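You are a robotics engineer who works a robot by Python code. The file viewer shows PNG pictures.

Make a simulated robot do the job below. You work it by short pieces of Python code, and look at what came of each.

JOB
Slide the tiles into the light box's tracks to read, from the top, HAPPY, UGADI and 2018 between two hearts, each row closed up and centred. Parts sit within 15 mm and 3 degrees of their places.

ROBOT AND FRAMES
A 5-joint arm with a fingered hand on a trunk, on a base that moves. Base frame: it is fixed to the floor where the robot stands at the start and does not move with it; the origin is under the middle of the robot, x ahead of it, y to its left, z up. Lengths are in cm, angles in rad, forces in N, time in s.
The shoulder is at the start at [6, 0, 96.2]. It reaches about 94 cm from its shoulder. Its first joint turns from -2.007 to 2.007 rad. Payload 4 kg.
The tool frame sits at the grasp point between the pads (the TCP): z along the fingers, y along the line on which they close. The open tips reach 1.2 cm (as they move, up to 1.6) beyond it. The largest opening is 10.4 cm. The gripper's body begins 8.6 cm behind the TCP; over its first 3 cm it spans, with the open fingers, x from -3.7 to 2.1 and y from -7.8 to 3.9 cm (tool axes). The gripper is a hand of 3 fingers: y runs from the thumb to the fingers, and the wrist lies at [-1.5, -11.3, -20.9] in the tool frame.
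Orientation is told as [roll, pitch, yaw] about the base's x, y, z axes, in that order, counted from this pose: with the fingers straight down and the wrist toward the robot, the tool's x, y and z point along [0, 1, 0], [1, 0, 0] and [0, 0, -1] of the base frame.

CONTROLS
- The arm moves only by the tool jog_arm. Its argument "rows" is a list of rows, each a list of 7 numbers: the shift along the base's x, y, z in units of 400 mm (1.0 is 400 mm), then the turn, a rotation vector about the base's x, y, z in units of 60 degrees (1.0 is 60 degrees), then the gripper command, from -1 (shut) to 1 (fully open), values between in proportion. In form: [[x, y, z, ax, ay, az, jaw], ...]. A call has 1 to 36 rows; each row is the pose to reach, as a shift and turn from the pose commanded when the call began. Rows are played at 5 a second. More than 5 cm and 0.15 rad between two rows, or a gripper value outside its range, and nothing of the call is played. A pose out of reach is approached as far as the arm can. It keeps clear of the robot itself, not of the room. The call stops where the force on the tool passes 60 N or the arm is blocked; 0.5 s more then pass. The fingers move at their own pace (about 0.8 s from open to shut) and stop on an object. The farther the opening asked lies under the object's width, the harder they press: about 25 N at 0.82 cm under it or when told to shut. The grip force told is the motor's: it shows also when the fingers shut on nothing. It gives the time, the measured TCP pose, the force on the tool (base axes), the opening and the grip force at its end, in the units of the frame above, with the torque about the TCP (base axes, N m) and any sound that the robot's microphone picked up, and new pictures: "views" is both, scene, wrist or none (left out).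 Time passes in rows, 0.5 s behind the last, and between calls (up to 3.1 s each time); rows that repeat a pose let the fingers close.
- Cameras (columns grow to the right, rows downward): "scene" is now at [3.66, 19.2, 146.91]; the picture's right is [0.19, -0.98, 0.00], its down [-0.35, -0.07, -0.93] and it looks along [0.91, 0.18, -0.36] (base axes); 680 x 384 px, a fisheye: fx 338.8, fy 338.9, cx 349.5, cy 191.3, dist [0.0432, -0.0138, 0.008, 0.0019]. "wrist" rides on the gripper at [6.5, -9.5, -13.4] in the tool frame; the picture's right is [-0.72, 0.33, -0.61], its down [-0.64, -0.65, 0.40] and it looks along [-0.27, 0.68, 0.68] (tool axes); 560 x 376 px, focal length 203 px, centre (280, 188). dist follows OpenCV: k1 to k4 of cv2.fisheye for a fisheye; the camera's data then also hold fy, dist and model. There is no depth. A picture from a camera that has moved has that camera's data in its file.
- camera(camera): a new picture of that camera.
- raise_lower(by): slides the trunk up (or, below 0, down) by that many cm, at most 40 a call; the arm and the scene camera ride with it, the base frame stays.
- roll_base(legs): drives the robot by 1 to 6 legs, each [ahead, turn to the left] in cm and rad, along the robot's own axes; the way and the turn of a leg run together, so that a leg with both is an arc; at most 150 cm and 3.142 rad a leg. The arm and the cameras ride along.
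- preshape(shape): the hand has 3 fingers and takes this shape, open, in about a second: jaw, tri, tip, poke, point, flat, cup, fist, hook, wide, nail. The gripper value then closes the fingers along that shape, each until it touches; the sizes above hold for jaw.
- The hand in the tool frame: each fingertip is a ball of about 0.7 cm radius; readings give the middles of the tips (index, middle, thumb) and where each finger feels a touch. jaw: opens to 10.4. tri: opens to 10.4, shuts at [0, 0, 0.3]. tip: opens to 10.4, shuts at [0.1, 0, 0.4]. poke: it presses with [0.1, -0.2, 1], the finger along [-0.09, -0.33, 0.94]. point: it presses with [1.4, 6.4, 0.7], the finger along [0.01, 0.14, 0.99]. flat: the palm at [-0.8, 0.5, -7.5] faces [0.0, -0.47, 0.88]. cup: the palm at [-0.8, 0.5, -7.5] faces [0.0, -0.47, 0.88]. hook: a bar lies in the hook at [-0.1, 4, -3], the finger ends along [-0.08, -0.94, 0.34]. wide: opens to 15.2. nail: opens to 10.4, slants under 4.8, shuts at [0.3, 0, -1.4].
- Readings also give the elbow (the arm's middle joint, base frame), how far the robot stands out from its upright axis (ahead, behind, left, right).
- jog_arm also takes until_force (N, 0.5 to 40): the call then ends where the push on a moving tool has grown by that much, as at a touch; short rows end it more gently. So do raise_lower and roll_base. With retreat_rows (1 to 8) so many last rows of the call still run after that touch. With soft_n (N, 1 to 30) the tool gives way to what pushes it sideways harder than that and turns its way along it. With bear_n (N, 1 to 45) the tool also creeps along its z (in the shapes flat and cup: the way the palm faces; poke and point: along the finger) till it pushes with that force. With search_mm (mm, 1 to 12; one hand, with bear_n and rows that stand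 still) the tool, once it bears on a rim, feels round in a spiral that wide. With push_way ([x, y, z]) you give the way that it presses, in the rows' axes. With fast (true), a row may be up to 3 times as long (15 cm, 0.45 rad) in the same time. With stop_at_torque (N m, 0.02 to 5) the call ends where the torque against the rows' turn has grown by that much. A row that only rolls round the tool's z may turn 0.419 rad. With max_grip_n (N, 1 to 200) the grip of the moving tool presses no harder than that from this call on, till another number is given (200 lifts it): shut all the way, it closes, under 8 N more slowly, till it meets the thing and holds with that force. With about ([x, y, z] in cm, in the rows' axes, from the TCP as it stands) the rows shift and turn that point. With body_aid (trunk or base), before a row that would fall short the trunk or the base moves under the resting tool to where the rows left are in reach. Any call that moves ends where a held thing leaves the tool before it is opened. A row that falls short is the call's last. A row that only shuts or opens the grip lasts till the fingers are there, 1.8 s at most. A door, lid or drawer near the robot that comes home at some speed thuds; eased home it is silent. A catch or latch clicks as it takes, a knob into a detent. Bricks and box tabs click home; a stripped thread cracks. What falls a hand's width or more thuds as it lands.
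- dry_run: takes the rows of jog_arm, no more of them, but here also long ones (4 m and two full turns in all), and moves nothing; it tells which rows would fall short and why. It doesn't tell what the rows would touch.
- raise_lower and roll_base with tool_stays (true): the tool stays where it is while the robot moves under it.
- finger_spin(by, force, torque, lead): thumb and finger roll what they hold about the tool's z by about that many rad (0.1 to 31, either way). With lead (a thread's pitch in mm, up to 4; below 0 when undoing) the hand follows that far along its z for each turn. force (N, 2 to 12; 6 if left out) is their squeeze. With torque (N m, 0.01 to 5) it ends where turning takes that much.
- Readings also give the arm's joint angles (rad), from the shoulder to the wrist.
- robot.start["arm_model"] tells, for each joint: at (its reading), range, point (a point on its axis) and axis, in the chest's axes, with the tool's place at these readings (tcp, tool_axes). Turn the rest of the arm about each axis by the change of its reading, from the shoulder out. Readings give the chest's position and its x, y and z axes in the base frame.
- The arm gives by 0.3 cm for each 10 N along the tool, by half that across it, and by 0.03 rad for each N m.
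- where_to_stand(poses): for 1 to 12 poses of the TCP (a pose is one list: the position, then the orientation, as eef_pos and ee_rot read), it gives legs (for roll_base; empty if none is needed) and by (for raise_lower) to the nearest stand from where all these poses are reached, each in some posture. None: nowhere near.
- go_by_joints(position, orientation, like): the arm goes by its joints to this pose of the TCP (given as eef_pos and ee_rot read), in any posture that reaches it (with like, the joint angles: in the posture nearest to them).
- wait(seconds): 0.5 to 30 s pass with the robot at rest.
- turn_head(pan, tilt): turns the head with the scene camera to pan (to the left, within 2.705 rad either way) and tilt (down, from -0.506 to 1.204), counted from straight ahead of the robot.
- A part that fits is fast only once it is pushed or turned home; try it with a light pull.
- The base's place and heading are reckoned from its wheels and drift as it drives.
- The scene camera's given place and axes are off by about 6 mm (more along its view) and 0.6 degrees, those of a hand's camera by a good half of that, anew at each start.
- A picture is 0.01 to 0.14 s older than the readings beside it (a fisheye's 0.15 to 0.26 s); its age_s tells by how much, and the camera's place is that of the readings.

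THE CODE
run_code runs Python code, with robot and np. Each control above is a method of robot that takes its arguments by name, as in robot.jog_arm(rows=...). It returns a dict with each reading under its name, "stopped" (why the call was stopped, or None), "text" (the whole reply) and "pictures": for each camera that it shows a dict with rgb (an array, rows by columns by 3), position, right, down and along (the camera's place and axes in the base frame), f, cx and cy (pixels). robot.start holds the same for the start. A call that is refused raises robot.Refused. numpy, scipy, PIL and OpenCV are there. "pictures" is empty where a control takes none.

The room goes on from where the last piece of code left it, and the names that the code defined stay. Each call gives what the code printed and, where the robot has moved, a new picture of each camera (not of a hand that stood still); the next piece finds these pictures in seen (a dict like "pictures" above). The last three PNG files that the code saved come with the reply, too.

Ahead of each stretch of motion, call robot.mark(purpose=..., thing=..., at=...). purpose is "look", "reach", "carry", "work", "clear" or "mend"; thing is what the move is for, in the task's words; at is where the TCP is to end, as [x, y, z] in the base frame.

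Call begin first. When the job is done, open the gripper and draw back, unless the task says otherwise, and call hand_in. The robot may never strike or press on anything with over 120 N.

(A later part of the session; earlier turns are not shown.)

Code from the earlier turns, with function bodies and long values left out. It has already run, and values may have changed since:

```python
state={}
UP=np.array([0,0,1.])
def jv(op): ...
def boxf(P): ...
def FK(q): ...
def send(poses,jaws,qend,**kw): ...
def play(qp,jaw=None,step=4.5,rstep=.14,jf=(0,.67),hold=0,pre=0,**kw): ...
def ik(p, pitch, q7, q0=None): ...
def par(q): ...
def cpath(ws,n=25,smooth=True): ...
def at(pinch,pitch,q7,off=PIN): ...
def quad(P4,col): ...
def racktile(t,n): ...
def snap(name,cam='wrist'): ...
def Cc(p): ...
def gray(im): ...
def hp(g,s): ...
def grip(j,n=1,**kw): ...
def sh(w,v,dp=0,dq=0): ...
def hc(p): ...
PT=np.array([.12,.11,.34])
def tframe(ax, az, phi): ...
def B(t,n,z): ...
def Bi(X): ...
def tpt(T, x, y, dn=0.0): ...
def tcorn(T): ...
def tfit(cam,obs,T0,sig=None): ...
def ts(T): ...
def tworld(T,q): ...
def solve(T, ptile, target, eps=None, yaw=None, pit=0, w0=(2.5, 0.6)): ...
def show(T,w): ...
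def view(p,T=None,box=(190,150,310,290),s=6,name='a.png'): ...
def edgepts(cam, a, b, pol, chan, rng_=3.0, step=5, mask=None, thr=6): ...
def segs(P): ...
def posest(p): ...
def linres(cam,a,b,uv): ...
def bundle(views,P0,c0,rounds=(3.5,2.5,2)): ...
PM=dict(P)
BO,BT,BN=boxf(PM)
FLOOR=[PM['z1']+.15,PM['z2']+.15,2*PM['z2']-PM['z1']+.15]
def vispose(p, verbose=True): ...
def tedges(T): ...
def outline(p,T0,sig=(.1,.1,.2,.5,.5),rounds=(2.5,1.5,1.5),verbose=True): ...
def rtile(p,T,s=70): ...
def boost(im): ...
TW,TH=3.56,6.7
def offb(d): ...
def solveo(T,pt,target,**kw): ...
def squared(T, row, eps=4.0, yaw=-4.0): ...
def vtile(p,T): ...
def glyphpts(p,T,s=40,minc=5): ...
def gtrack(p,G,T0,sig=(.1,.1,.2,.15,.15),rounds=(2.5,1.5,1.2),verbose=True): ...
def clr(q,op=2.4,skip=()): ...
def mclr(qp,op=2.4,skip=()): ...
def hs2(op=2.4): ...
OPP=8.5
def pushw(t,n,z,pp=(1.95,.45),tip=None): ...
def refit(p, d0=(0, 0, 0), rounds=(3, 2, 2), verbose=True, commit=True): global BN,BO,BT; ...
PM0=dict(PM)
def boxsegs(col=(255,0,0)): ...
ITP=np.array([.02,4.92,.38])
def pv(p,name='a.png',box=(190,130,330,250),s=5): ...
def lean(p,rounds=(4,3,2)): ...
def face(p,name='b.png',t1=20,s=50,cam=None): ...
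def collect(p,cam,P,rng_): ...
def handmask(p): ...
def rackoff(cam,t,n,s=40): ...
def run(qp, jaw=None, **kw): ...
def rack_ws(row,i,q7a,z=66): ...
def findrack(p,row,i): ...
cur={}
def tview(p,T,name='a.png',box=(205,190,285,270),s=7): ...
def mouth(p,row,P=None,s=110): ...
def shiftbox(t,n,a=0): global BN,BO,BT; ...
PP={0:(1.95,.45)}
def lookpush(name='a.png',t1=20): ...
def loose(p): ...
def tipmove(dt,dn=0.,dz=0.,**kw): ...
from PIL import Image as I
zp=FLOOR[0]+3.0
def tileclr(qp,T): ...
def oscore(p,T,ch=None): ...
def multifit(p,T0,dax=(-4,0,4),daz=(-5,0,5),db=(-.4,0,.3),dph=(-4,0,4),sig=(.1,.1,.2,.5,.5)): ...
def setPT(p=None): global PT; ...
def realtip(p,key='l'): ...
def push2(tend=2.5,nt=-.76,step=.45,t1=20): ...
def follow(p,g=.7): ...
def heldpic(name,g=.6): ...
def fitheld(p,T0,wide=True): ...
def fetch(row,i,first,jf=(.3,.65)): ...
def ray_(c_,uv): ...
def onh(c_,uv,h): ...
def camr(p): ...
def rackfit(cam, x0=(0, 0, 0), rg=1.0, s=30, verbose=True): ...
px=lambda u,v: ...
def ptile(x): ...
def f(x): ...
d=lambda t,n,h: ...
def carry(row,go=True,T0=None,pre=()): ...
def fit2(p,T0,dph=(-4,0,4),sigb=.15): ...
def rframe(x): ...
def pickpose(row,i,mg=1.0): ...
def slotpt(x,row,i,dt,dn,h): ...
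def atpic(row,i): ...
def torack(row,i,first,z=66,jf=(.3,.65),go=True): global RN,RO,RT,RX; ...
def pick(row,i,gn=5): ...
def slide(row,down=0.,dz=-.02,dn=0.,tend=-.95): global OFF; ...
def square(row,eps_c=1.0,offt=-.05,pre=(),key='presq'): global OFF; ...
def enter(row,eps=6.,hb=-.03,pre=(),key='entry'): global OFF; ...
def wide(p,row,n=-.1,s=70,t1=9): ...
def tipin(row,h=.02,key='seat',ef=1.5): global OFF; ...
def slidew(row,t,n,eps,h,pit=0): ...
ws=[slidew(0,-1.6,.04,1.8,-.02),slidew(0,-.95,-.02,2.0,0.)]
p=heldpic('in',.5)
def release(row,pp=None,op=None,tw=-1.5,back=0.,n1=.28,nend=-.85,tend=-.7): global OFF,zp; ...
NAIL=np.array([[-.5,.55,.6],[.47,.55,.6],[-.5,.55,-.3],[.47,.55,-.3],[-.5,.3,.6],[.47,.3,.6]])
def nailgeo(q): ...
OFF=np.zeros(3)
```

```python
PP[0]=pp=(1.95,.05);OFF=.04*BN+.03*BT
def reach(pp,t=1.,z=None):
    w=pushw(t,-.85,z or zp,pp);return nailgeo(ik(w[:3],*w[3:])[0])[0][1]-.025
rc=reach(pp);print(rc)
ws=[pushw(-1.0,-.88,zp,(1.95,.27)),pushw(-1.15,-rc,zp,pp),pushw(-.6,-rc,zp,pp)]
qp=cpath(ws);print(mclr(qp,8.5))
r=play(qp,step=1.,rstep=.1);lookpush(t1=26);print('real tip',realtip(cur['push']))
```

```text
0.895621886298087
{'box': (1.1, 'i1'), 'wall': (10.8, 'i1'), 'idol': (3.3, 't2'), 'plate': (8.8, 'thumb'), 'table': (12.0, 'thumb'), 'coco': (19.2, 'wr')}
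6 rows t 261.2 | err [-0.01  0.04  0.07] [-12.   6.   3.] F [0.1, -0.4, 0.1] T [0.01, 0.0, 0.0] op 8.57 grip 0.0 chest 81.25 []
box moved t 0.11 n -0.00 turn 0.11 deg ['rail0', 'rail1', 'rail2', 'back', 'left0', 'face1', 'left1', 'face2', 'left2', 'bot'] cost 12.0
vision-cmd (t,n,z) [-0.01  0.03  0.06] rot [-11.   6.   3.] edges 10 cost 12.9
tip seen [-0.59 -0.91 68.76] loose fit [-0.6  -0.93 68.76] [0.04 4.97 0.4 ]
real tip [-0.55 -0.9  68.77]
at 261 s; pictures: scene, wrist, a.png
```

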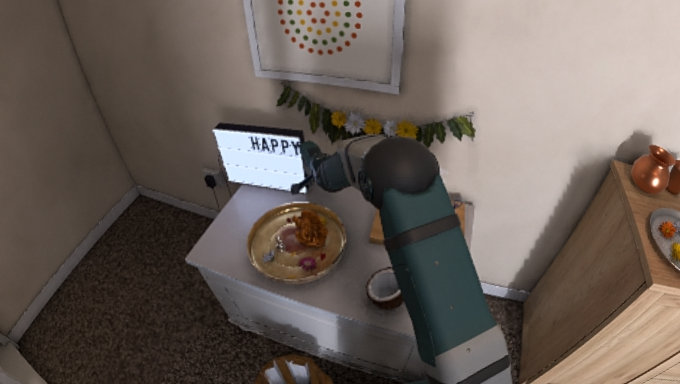

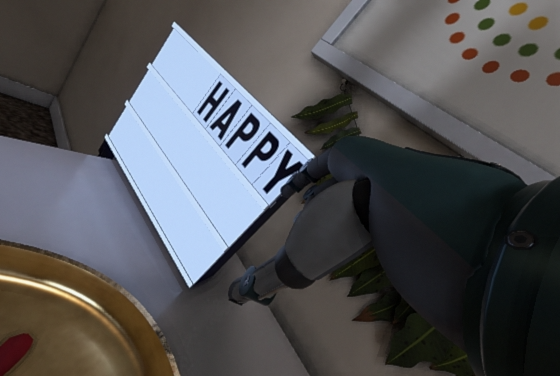

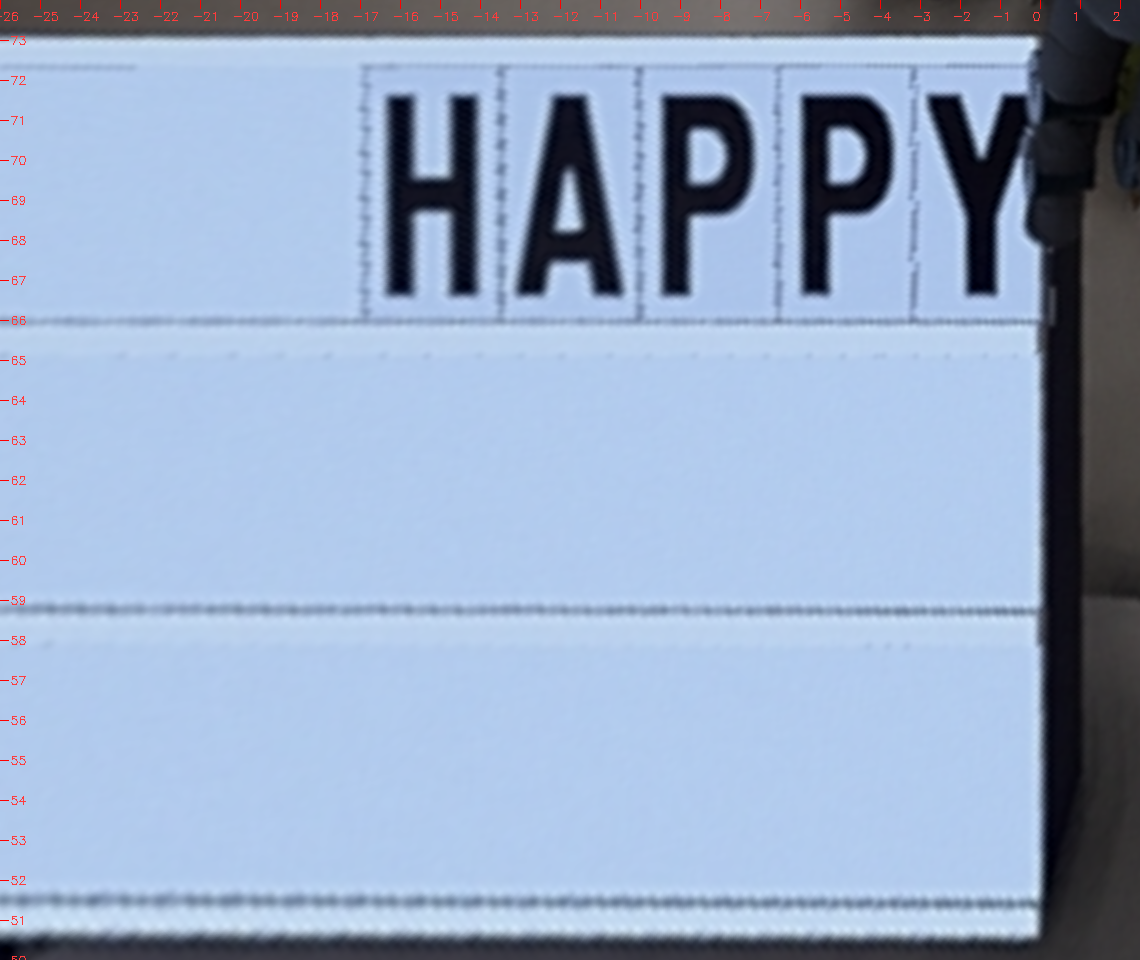

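```python
def push2(tend=2.8,dn=None,step=.45,t1=26,bias=.015):
    p=cur['push'];it=Bi(p['lp']+p['lR']@ITP);w0=par(state['qc']);rc=nailgeo(state['qc'])[0][1]-.025
    if dn is None:dn=-rc+bias-it[1]
    print('reach %.2f dn %.2f'%(rc,dn))
    ws=[tipmove(.4,dn,0),tipmove(tend-it[0],dn,0)]
    r=play(cpath(ws),step=step,until_force=2.0)
    lookpush(t1=t1);print('real tip',realtip(cur['push']))
robot.mark(purpose='work',thing='push HAPPY to the middle of its track',at=[float(x) for x in pushw(6.1,-.9,zp,pp)[:3]])
push2(1.5)
```

```text
reach 0.90 dn 0.05
6 rows t 262.8 | err [0.15 0.07 0.02] [-9.  7.  5.] F [-0.6, 0.7, -0.1] T [0.01, -0.05, 0.02] op 8.56 grip 0.1 chest 81.25 ['touch: [[-0.44, 5.43, 0.95], -, -]']
box moved t 0.02 n 0.24 turn 0.64 deg ['rail0', 'rail1', 'rail2', 'back', 'left0', 'face1', 'left1', 'face2', 'left2', 'bot'] cost 10.8
vision-cmd (t,n,z) [ 0.13 -0.   -0.03] rot [-7.  8. -1.] edges 10 cost 20.3
tip seen [ 1.64 -0.87 68.66] loose fit [ 1.64 -1.04 68.73] [-0.01  4.91  0.35]
real tip [ 1.6  -1.04 68.75]
at 263 s; pictures: scene, wrist, a.png
```

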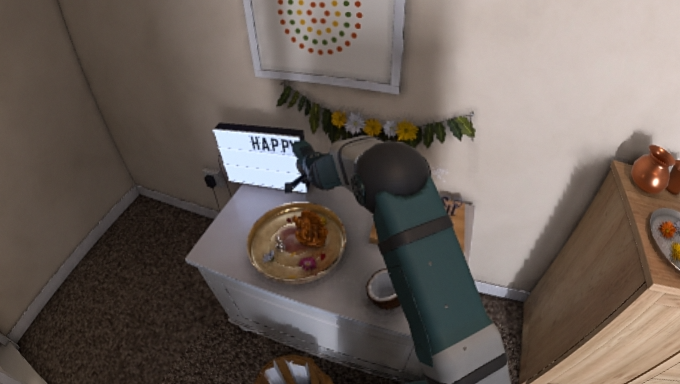

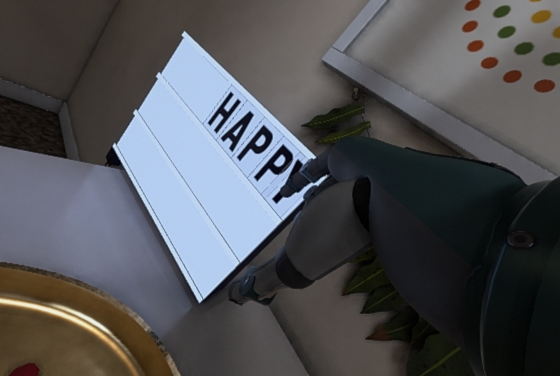

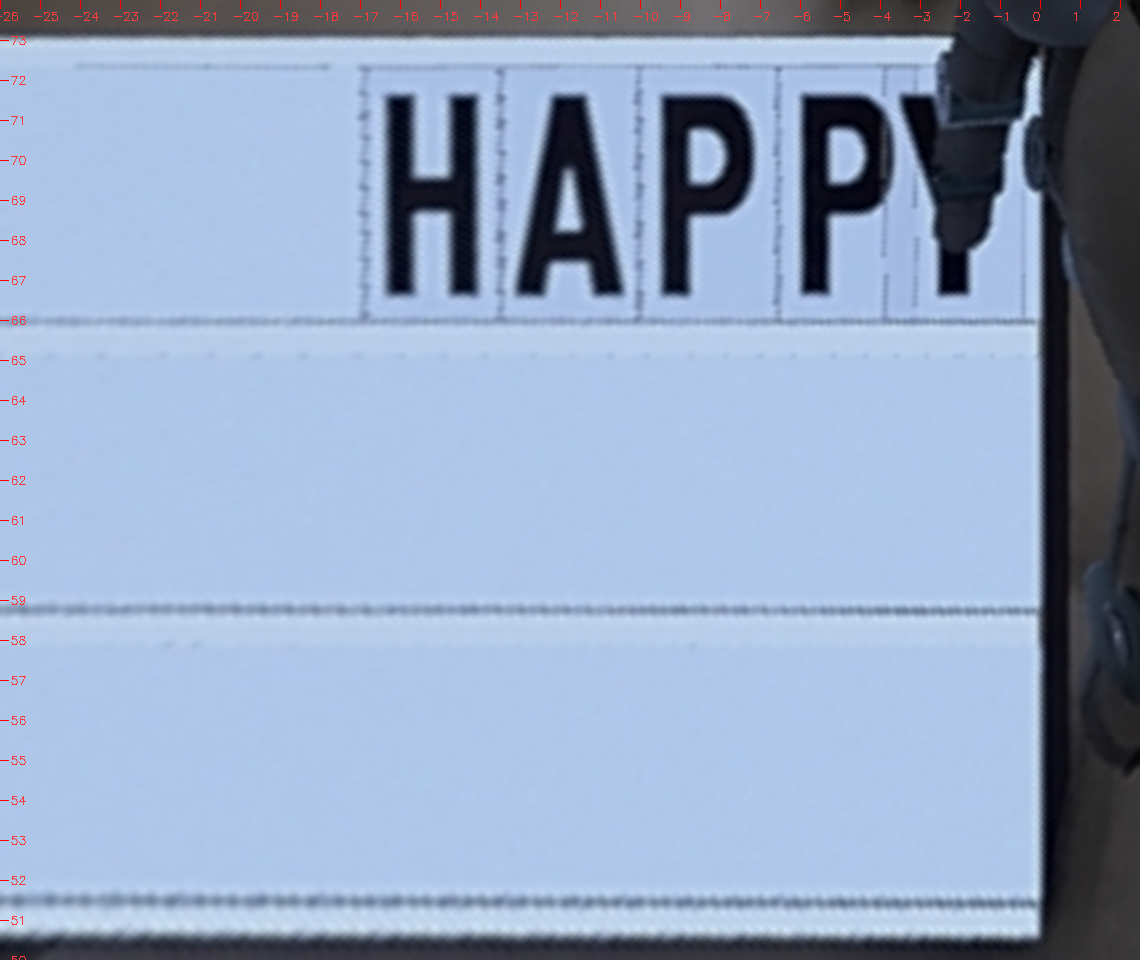

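```python
follow(cur['push'],.9);vispose(cur['push']);OFF=.02*BN
robot.mark(purpose='mend',thing='tile Y, draw it back off the P',at=[float(x) for x in pushw(2.3,-.92,zp,pp)[:3]])
ws=[pushw(1.9,-1.45,zp,pp),pushw(4.3,-1.45,zp,pp),pushw(4.75,-1.15,zp,pp),pushw(4.3,-1.0,zp,pp)]
qp=cpath(ws);print(mclr(qp,8.5))
r=play(qp,step=.7);lookpush(t1=20);print('real tip',realtip(cur['push']))
```

```text
box moved t 0.02 n 0.24 turn 0.64 deg ['rail0', 'rail1', 'rail2', 'back', 'left0', 'face1', 'left1', 'face2', 'left2', 'bot'] cost 10.8
vision-cmd (t,n,z) [0.12 0.06 0.04] rot [-9.  7.  4.] edges 10 cost 11.0
{'box': (0.9, 'i1'), 'wall': (11.1, 'i1'), 'idol': (4.2, 't2'), 'plate': (8.8, 'thumb'), 'table': (12.0, 'thumb'), 'coco': (20.7, 'wr')}
8 rows t 265.3 | err [ 0.13 -0.11 -0.06] [-11.   6.   6.] F [0.1, 0.0, 0.0] T [0.01, -0.01, 0.03] op 8.67 grip 0.0 chest 81.25 ['touch: [[-0.52, 5.39, 0.92], -, -]']
box moved t -0.11 n 0.12 turn 0.07 deg ['rail0', 'rail1', 'rail2', 'left0', 'left1', 'face2', 'left2', 'bot'] cost 11.7
vision-cmd (t,n,z) [ 0.16  0.1  -0.03] rot [-11.   4.   6.] edges 8 cost 13.0
tip seen [ 4.51 -0.94 68.67] loose fit [ 4.52 -0.97 68.69] [-0.01  4.91  0.35]
real tip [ 4.48 -0.97 68.71]
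at 265 s; pictures: scene, wrist, a.png
```

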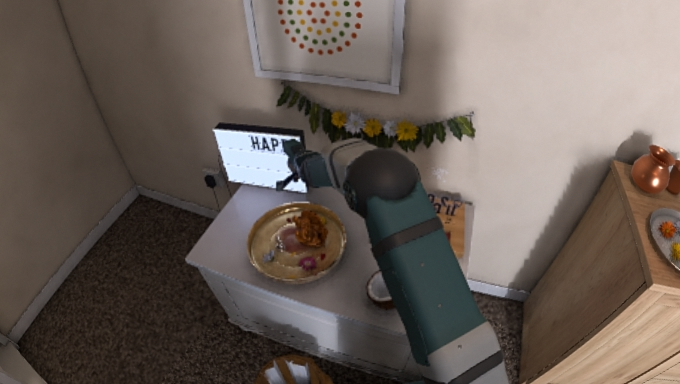

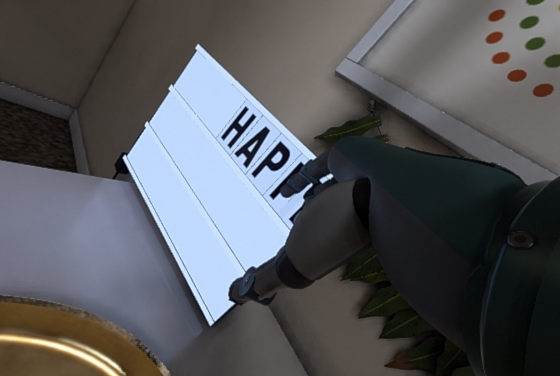

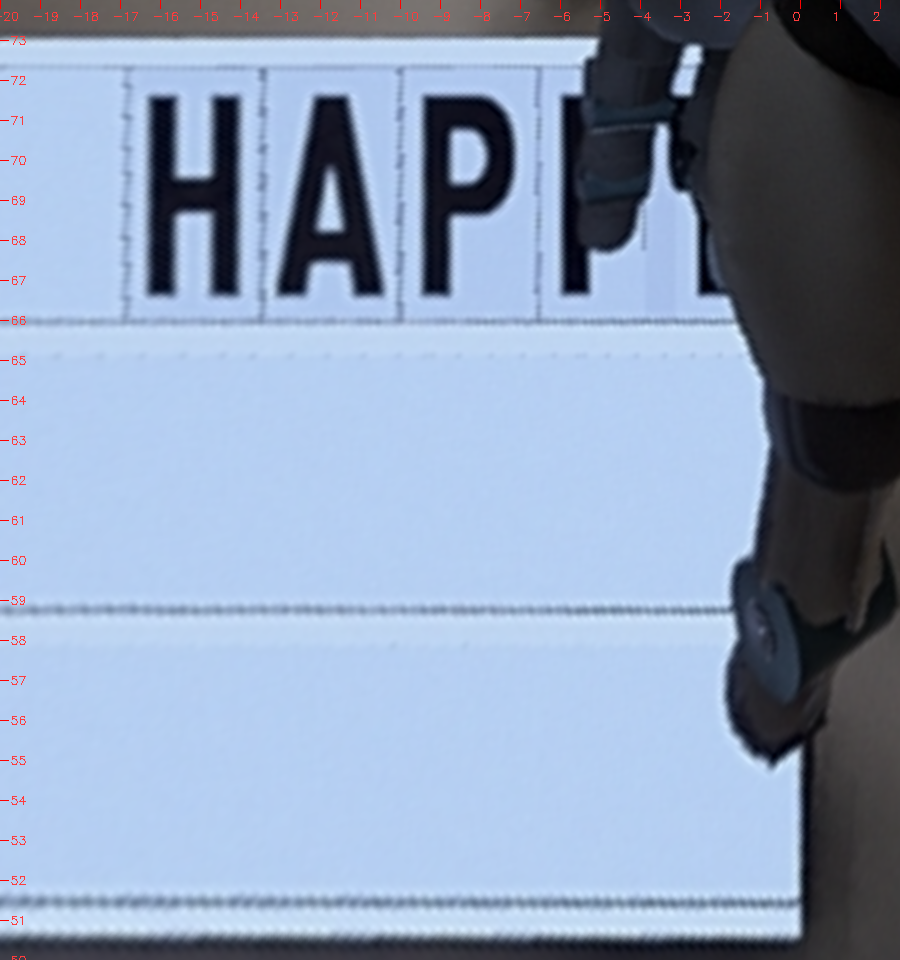

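```python
ws=[tipmove(-.6,.01,0),tipmove(-1.4,.02,0),tipmove(-1.75,.09,0),tipmove(-2.2,.09,0)]
r=play(cpath(ws),step=.35,until_force=2.);lookpush(t1=20);print('real tip',realtip(cur['push']))
```

```text
8 rows t 267.4 | err [ 0.17  0.08 -0.01] [-14.   4.   6.] F [-0.5, -0.4, 1.1] T [-0.02, 0.05, -0.02] op 8.69 grip 0.1 chest 81.25 ['touch: [[-0.51, 5.5, 1.0], -, -]']
box moved t 0.02 n 0.12 turn 0.40 deg ['rail0', 'rail1', 'rail2', 'left0', 'face1', 'left1', 'face2', 'left2', 'bot'] cost 11.0
vision-cmd (t,n,z) [ 0.22  0.1  -0.  ] rot [-13.   4.   3.] edges 9 cost 15.0
tip seen [ 2.38 -0.84 68.7 ] loose fit [ 2.38 -0.95 68.75] [0.1  5.05 0.42]
real tip [ 2.52 -0.88 68.78]
at 267 s; pictures: scene, wrist, a.png
```

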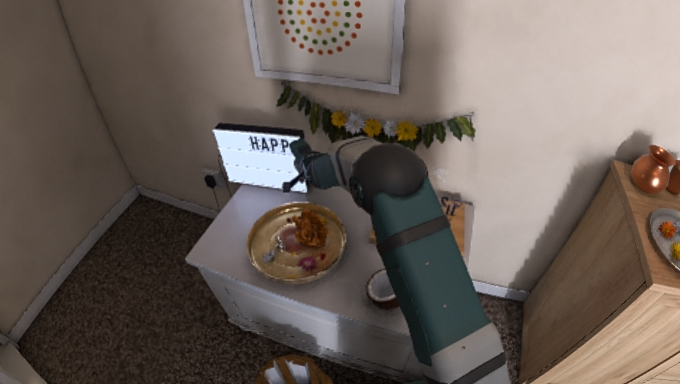

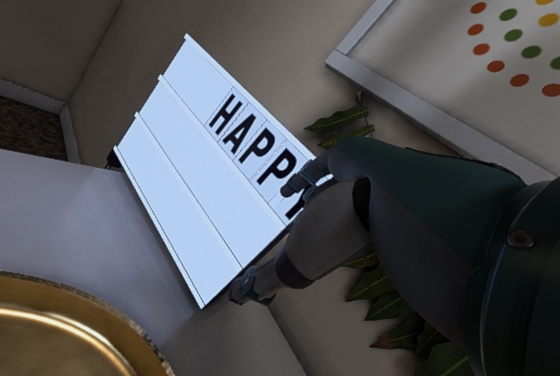

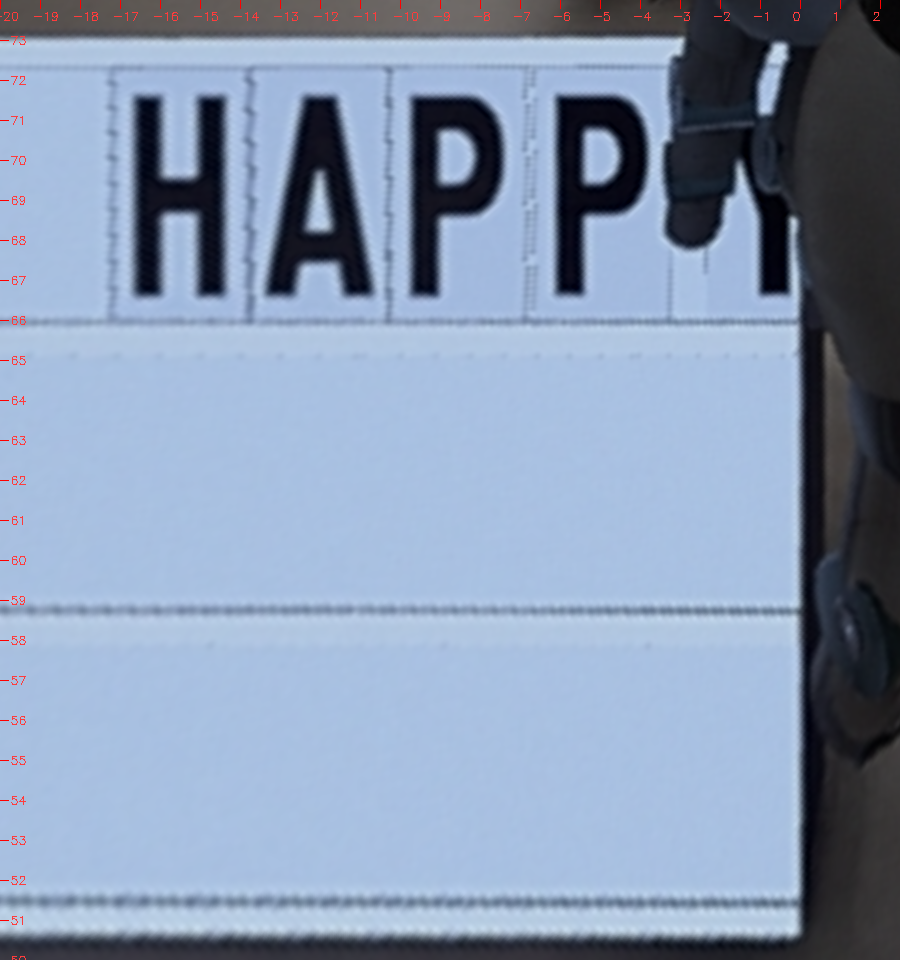

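```python
follow(cur['push'],.85);vispose(cur['push']);OFF=.04*BN+.05*BT
w=pushw(-.9,-.2,zp,pp);q=ik(w[:3],*w[3:])[0];g=nailgeo(q);print(g[4].round(2));print((g[4]@NAIL.T).T.round(2));print(clr(q,8.5))
for t,n in((-1.3,0),(-.9,-.2),(-.85,-.35)):
    w=pushw(t,n,zp,pp);print(t,n,clr(ik(w[:3],*w[3:])[0],8.5)['box'])
```

```text
box moved t 0.02 n 0.12 turn 0.40 deg ['rail0', 'rail1', 'rail2', 'left0', 'face1', 'left1', 'face2', 'left2', 'bot'] cost 11.0
vision-cmd (t,n,z) [0.22 0.1  0.04] rot [-14.   4.   6.] edges 9 cost 11.1
[[ 0.84  0.44  0.31]
 [-0.54  0.73  0.42]
 [ 0.05  0.52 -0.85]]
[[ 0.01  0.92 -0.25]
 [ 0.83  0.4  -0.21]
 [-0.27  0.55  0.52]
 [ 0.54  0.03  0.56]
 [-0.1   0.74 -0.38]
 [ 0.72  0.22 -0.34]]
{'box': (0.8, 'i1'), 'wall': (9.9, 'i1'), 'idol': (4.3, 't2'), 'plate': (8.8, 'thumb'), 'table': (12.0, 'thumb'), 'coco': (20.0, 'wr')}
-1.3 0 (1.1, 'i1')
-0.9 -0.2 (0.8, 'i1')
-0.85 -0.35 (0.9, 'i1')
at 267 s; pictures: none, as the robot has not moved
```

```python
def phase1(pp,tw,n1=.28):
    w=pushw(-.8,-.4,zp,pp);g=nailgeo(ik(w[:3],*w[3:])[0]);N=(g[4]@NAIL.T).T;dp,ld=(N[0],N[1]);sl=(ld[0]-dp[0])/(dp[1]-ld[1])
    def tcl(n,cl):return -cl-(ld[0]-max(0,-n-ld[1])*sl)
    n2=-ld[1]-.02;n3=n2-.14;n4=-(dp[1]-.17)
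    return [pushw(tw-.6,n1,zp,pp),pushw(-1.2,-.05,zp,pp),pushw(tcl(n2,.06),n2,zp,pp),pushw(tcl(n3,.13),n3,zp,pp),pushw(tcl(n4,.2),n4,zp,pp)]
OFF=.06*BN+.08*BT
ws=[pushw(2.3,-1.45,zp,pp),pushw(-1.2,-1.5,zp,pp),pushw(-2.5,-.9,zp,pp),pushw(-2.65,0.,zp,pp),pushw(-2.3,.28,zp,pp)]
r=play(cpath(ws),step=.9)
robot.mark(purpose='work',thing='push HAPPY to the middle of its track',at=[float(x) for x in pushw(6.1,-.9,zp,pp)[:3]])
ws=phase1(pp,-1.1);print([Bi(FK(ik(w[:3],*w[3:])[0])[0]+FK(ik(w[:3],*w[3:])[0])[1]@ITP+OFF) for w in ws])
r=play(cpath(ws),step=.35)
lookpush(t1=26);print('real tip',realtip(cur['push']))
```

```text
10 rows t 269.8 | err [ 0.25 -0.01  0.03] [-11.   3.   5.] F [0.0, -0.5, -0.6] T [0.0, 0.01, -0.01] op 8.56 grip 0.0 chest 81.25 []
[array([-1.69,  0.29, 68.72]), array([-1.19, -0.04, 68.72]), array([-0.85, -0.41, 68.72]), array([-0.7 , -0.55, 68.72]), array([-0.47, -0.75, 68.72])]
8 rows t 271.9 | err [ 0.17 -0.17 -0.02] [-9.  1. -1.] F [-1.0, -0.9, -0.4] T [0.03, -0.04, -0.08] op 8.9 grip 0.1 chest 81.25 ['touch: [[0.14, 5.5, 1.11], -, -]']
box moved t 0.13 n -0.00 turn -0.25 deg ['rail0', 'rail1', 'rail2', 'back', 'left0', 'face1', 'left1', 'face2', 'left2', 'bot'] cost 11.6
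vision-cmd (t,n,z) [-0.18  0.25  0.13] rot [-9.  2.  1.] edges 10 cost 15.7
tip seen [-0.7  -0.56 68.84] loose fit [-0.7 -0.5 68.8] [-0.14  4.92  0.45]
real tip [-0.81 -0.38 68.74]
at 272 s; pictures: scene, wrist, a.png
```

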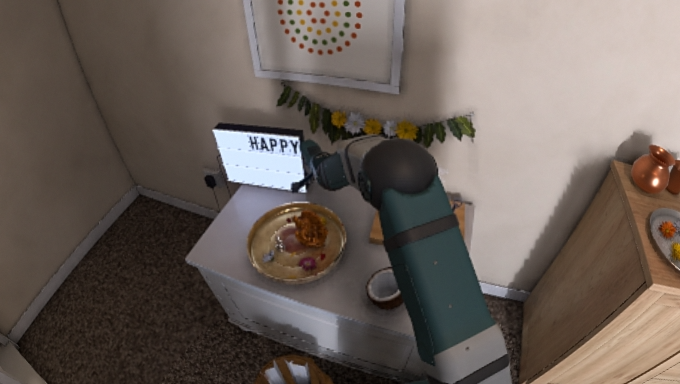

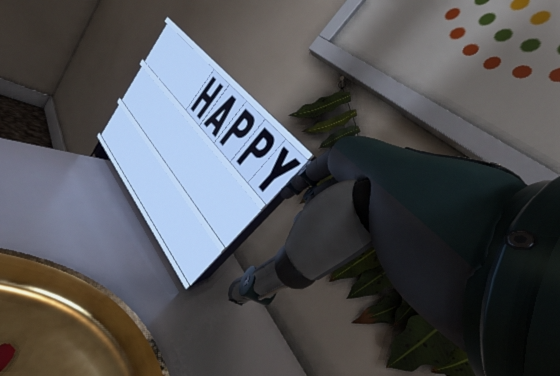

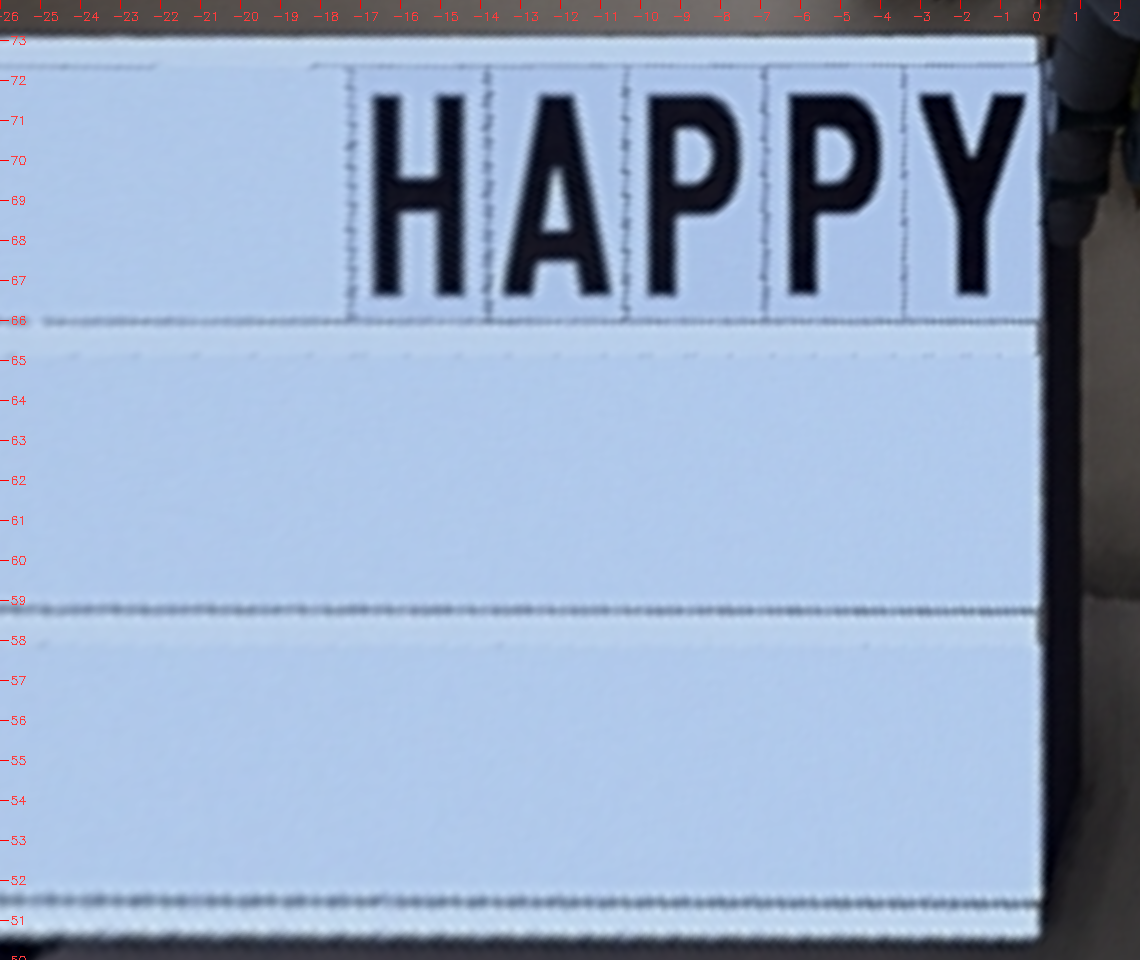

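```python
follow(cur['push'],.7);OFF=.06*BN
r=play(cpath([pushw(-.85,-.9,zp,pp),pushw(-.8,-.93,zp,pp),pushw(-.35,-.9,zp,pp)]),step=.35)
lookpush(t1=26);print('real tip',realtip(cur['push']))
```

```text
box moved t 0.13 n -0.00 turn -0.25 deg ['rail0', 'rail1', 'rail2', 'back', 'left0', 'face1', 'left1', 'face2', 'left2', 'bot'] cost 11.6
3 rows t 272.8 | err [ 0.03 -0.04  0.13] [-9.  1.  5.] F [-0.6, 0.0, -0.3] T [0.04, -0.03, 0.03] op 8.54 grip 0.0 chest 81.25 ['touch: [[0.01, 5.39, 0.97], -, -]']
box moved t 0.08 n -0.15 turn -0.09 deg ['rail0', 'rail1', 'rail2', 'back', 'left0', 'face1', 'left1', 'face2', 'left2', 'bot'] cost 11.6
vision-cmd (t,n,z) [-0.13  0.13  0.17] rot [-11.   2.   4.] edges 10 cost 13.7
tip seen [-0.44 -0.84 68.88] loose fit [-0.43 -0.79 68.86] [-0.01  4.92  0.41]
real tip [-0.45 -0.76 68.83]
at 273 s; pictures: scene, wrist, a.png
```

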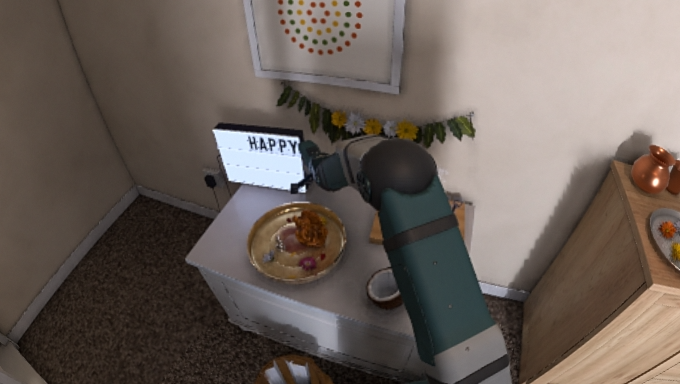

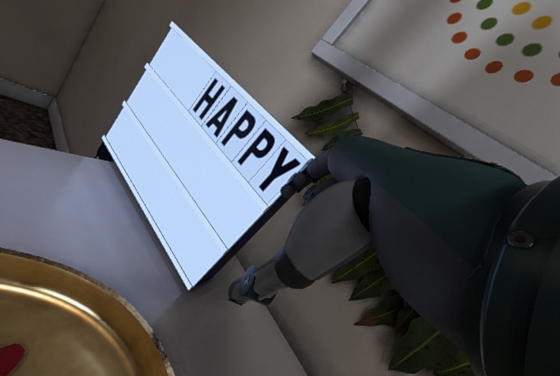

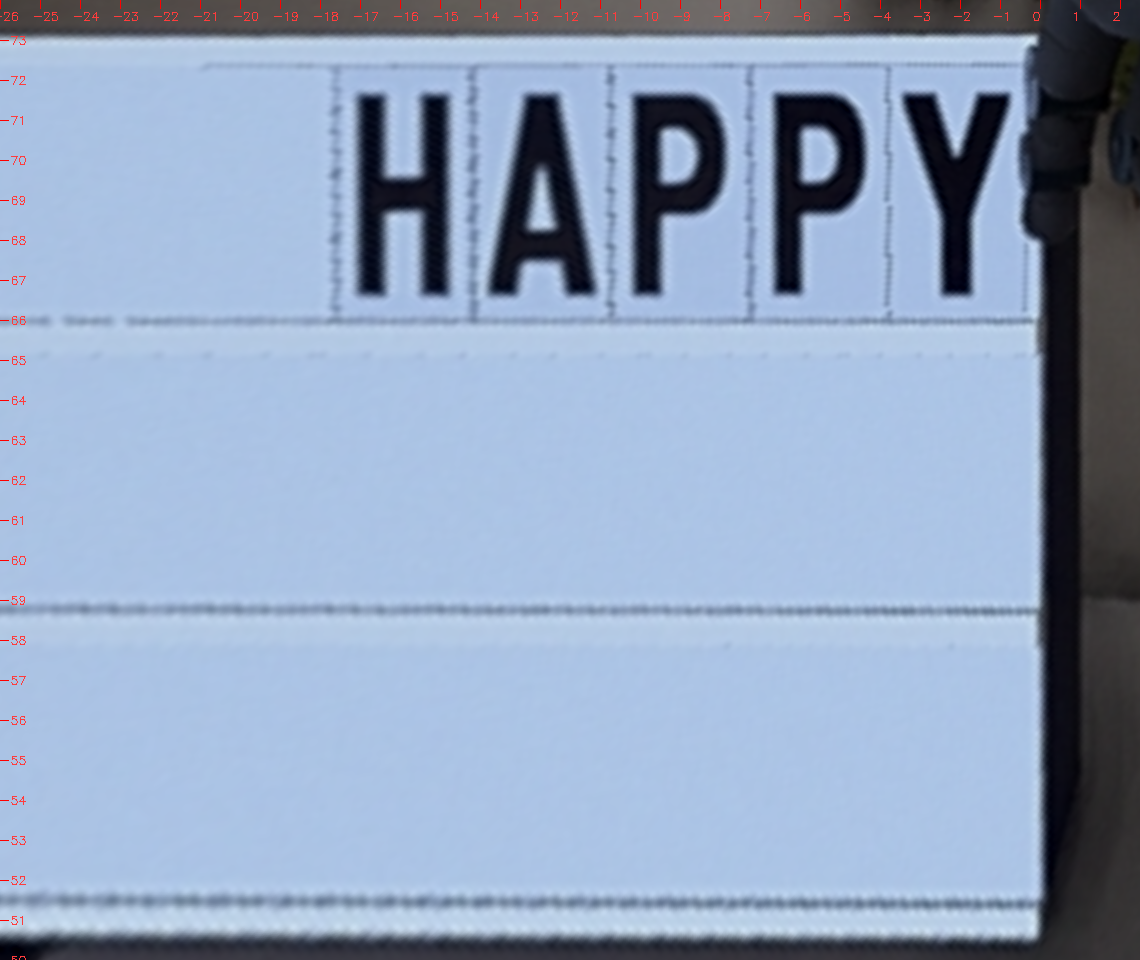

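```python
follow(cur['push'],.5);push2(1.8,dn=-.06)
```

```text
box moved t 0.08 n -0.15 turn -0.09 deg ['rail0', 'rail1', 'rail2', 'back', 'left0', 'face1', 'left1', 'face2', 'left2', 'bot'] cost 11.6
reach 0.90 dn -0.06
7 rows t 274.7 | err [ 0.16 -0.12 -0.01] [-9. -0.  2.] F [0.2, 0.1, -0.7] T [0.0, -0.02, 0.0] op 8.55 grip 0.1 chest 81.25 ['touch: [[-0.48, 5.43, 1.04], -, -]']
box moved t 0.00 n 0.37 turn 0.74 deg ['rail0', 'rail1', 'rail2', 'back', 'left0', 'face1', 'left1', 'face2', 'left2', 'bot'] cost 11.4
vision-cmd (t,n,z) [0.07 0.14 0.01] rot [-5.  2. -4.] edges 10 cost 24.3
tip seen [ 1.97 -0.79 68.72] loose fit [ 1.97 -1.   68.81] [-0.01  4.92  0.41]
real tip [ 1.95 -0.97 68.78]
at 275 s; pictures: scene, wrist, a.png
```

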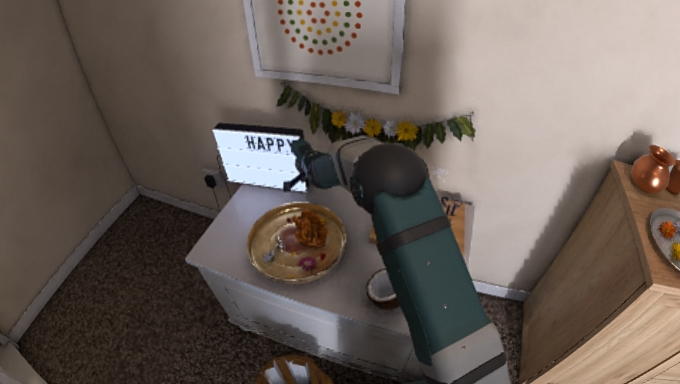

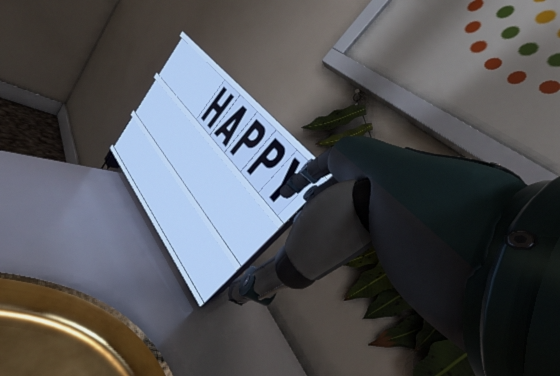

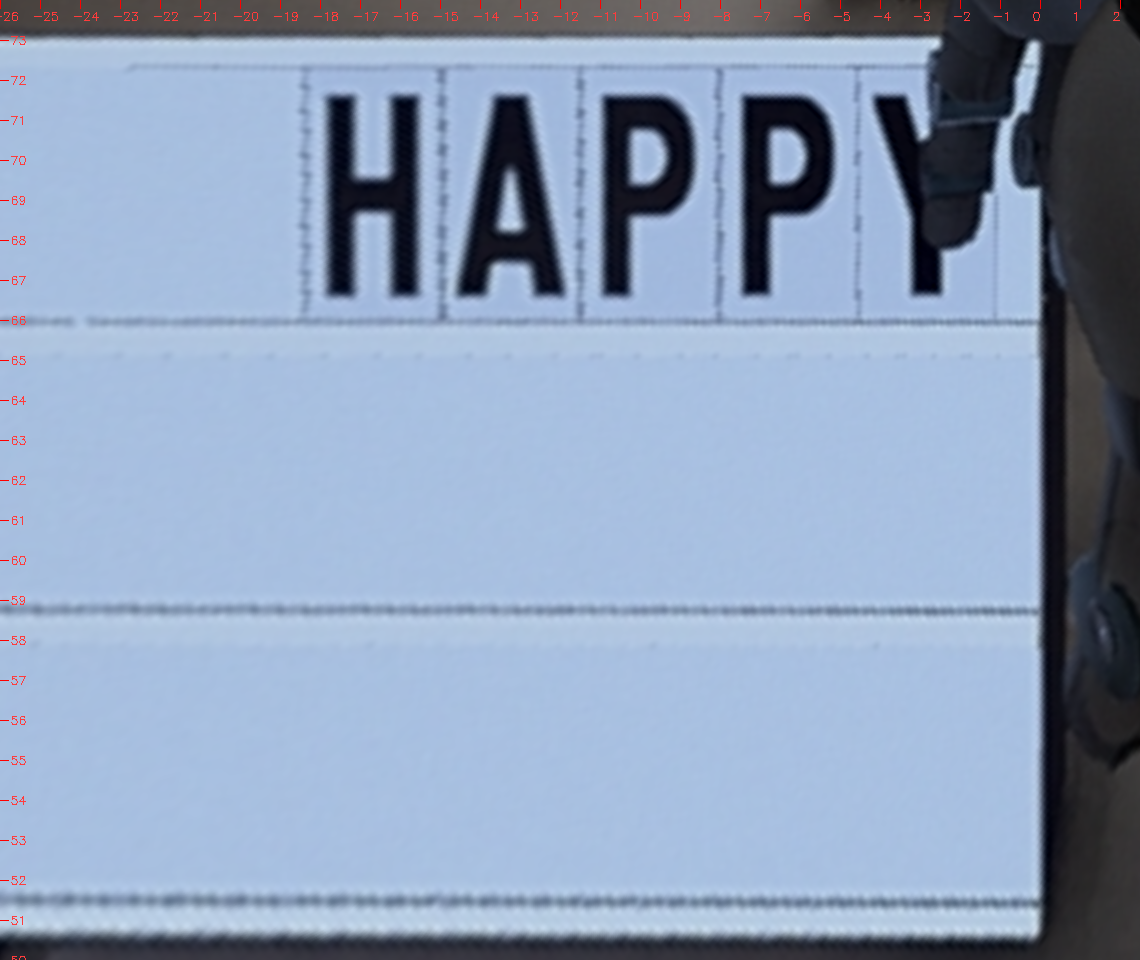

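```python
follow(cur['push'],.9);vispose(cur['push'])
O0_,t0_,n0_=boxf(PM0);print('box from start: t %.2f n %.2f turn %.2f'%((BO-O0_)@t0_,(BO-O0_)@n0_,np.degrees(PM['ba']-PM0['ba'])))
def THT(op):return np.array([0,-(op/2+.8),.32])
def thw(t,n,z,pp,op):return at(B(t,n,z)-OFF,*pp,THT(op))
OFF=np.zeros(3)
def evalpp(row,pp,op,ts_=(1.,4.,8.),h=3.4):
    best=None;nn=[]
    for t in ts_:
        w=thw(t,-.72,FLOOR[row]+h,pp,op);q,e=ik(w[:3],*w[3:])
        if e>.05:return None
        c_=clr(q,op,skip=('thumb','t1'));n_=FK(q)[1].T@BN;nn.append(n_)
        m=min((v[0],k,v[1],t) for k,v in c_.items())
        if best is None or m<best:best=m
    nn=np.array(nn);nail=(.5*abs(nn[:,0])-.55*nn[:,1]+.62*nn[:,2]).max()
    return best,nail,nn[1].round(2),nn[:,2].min()
for row in range(3):
    L=[]
    for pitch in np.arange(1.7,2.95,.15):
        for q7 in np.arange(-1.8,2.9,.2):
            o=evalpp(row,(pitch,q7),10.3)
            if o and o[1]<.6 and o[3]>.35:L.append((o[0][0],round(pitch,2),round(q7,2),o))
    L.sort(key=lambda x:-x[0]);print('row',row)
    for l in L[:8]:print(l)
```

```text
box moved t 0.00 n 0.37 turn 0.74 deg ['rail0', 'rail1', 'rail2', 'back', 'left0', 'face1', 'left1', 'face2', 'left2', 'bot'] cost 11.4
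vision-cmd (t,n,z) [0.03 0.27 0.09] rot [-8.  1.  2.] edges 10 cost 11.5
box from start: t 2.02 n -0.06 turn -1.59
row 0
(2.2, np.float64(1.7), np.float64(-0.4), ((2.2, 'box', 't2', 1.0), np.float64(0.5752144529371951), array([-0.61,  0.35,  0.71]), np.float64(0.699727209491931)))
(1.8, np.float64(1.7), np.float64(-0.2), ((1.8, 'box', 't2', 1.0), np.float64(0.47065934683821997), array([-0.62,  0.46,  0.64]), np.float64(0.6288210521654377)))
(1.7, np.float64(1.85), np.float64(-0.4), ((1.7, 'box', 't2', 8.0), np.float64(0.5097641077257996), array([-0.66,  0.42,  0.63]), np.float64(0.619558666368492)))
(1.4, np.float64(1.7), np.float64(-0.0), ((1.4, 'box', 't2', 4.0), np.float64(0.35593346704154316), array([-0.59,  0.56,  0.58]), np.float64(0.5605092293104592)))
(1.3, np.float64(1.85), np.float64(-0.2), ((1.3, 'box', 't2', 4.0), np.float64(0.3878817697253294), array([-0.64,  0.53,  0.55]), np.float64(0.5432913997578076)))
(1.0, np.float64(1.7), np.float64(0.2), ((1.0, 'box', 't2', 8.0), np.float64(0.23683331752886355), array([-0.54,  0.66,  0.52]), np.float64(0.4977523132401122)))
(0.9, np.float64(1.85), np.float64(-0.0), ((0.9, 'box', 't2', 4.0), np.float64(0.25852344331563604), array([-0.59,  0.64,  0.49]), np.float64(0.4722207638095664)))
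(0.7, np.float64(1.7), np.float64(0.4), ((0.7, 'box', 't2', 8.0), np.float64(0.11872932943491787), array([-0.47,  0.75,  0.47]), np.float64(0.4428579546737726)))
row 1
(-0.9, np.float64(2.3), np.float64(2.4), ((-0.9, 'box', 'i2', 8.0), np.float64(0.5343461407919659), array([0.79, 0.35, 0.51]), np.float64(0.47805579618897354)))
(-1.0, np.float64(1.7), np.float64(-0.4), ((-1.0, 'box', 'mid', 1.0), np.float64(0.5752184882903555), array([-0.61,  0.35,  0.71]), np.float64(0.6997249935566312)))
(-1.0, np.float64(2.45), np.float64(2.2), ((-1.0, 'box', 'mid', 8.0), np.float64(0.48046774286092286), array([0.84, 0.37, 0.39]), np.float64(0.3561016567705651)))
(-1.5, np.float64(2.15), np.float64(2.0), ((-1.5, 'box', 'mid', 8.0), np.float64(0.22124445671099452), array([0.64, 0.66, 0.39]), np.float64(0.35173005044047934)))
(-1.5, np.float64(2.3), np.float64(2.2), ((-1.5, 'box', 'mid', 8.0), np.float64(0.41729287507291857), array([0.77, 0.47, 0.43]), np.float64(0.39635628116937843)))
(-1.8, np.float64(1.7), np.float64(-0.2), ((-1.8, 'box', 'mid', 1.0), np.float64(0.4706628470592643), array([-0.62,  0.46,  0.64]), np.float64(0.6288182678345443)))
(-1.8, np.float64(1.7), np.float64(-0.0), ((-1.8, 'box', 'mid', 1.0), np.float64(0.3559362191334873), array([-0.59,  0.56,  0.58]), np.float64(0.5605058027234111)))
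(-1.8, np.float64(1.85), np.float64(-0.4), ((-1.8, 'box', 'mid', 1.0), np.float64(0.5097685701686232), array([-0.66,  0.42,  0.63]), np.float64(0.6195569736033342)))
row 2
(-3.4, np.float64(1.7), np.float64(0.6), ((-3.4, 'idol', 'fore', 8.0), np.float64(0.01042969904847224), array([-0.39,  0.82,  0.42]), np.float64(0.3973971383873633)))
(-3.5, np.float64(1.7), np.float64(0.4), ((-3.5, 'idol', 'wr', 4.0), np.float64(0.11873076934400417), array([-0.47,  0.75,  0.47]), np.float64(0.44284831037575606)))
(-3.7, np.float64(1.7), np.float64(-0.2), ((-3.7, 'idol', 'wr', 1.0), np.float64(0.4706663472314987), array([-0.62,  0.46,  0.64]), np.float64(0.628815483483467)))
(-3.8, np.float64(1.7), np.float64(-0.0), ((-3.8, 'idol', 'wr', 1.0), np.float64(0.35593897118797596), array([-0.59,  0.56,  0.58]), np.float64(0.5605023761230414)))
(-3.9, np.float64(1.7), np.float64(-0.4), ((-3.9, 'idol', 'wr', 1.0), np.float64(0.5752225235852293), array([-0.61,  0.35,  0.71]), np.float64(0.699722777594519)))
(-4.0, np.float64(1.7), np.float64(0.2), ((-4.0, 'idol', 'wr', 4.0), np.float64(0.23683694408130324), array([-0.54,  0.66,  0.52]), np.float64(0.4977440803379493)))
(-4.5, np.float64(1.7), np.float64(0.8), ((-4.5, 'idol', 'fore', 8.0), np.float64(-0.08151807424224466), array([-0.3 ,  0.87,  0.39]), np.float64(0.3622769846839924)))
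(-4.5, np.float64(2.0), np.float64(2.0), ((-4.5, 'idol', 'fore', 8.0), np.float64(0.14195048740936028), array([0.54, 0.73, 0.41]), np.float64(0.37223979743623453)))
at 275 s; pictures: none, as the robot has not moved
```

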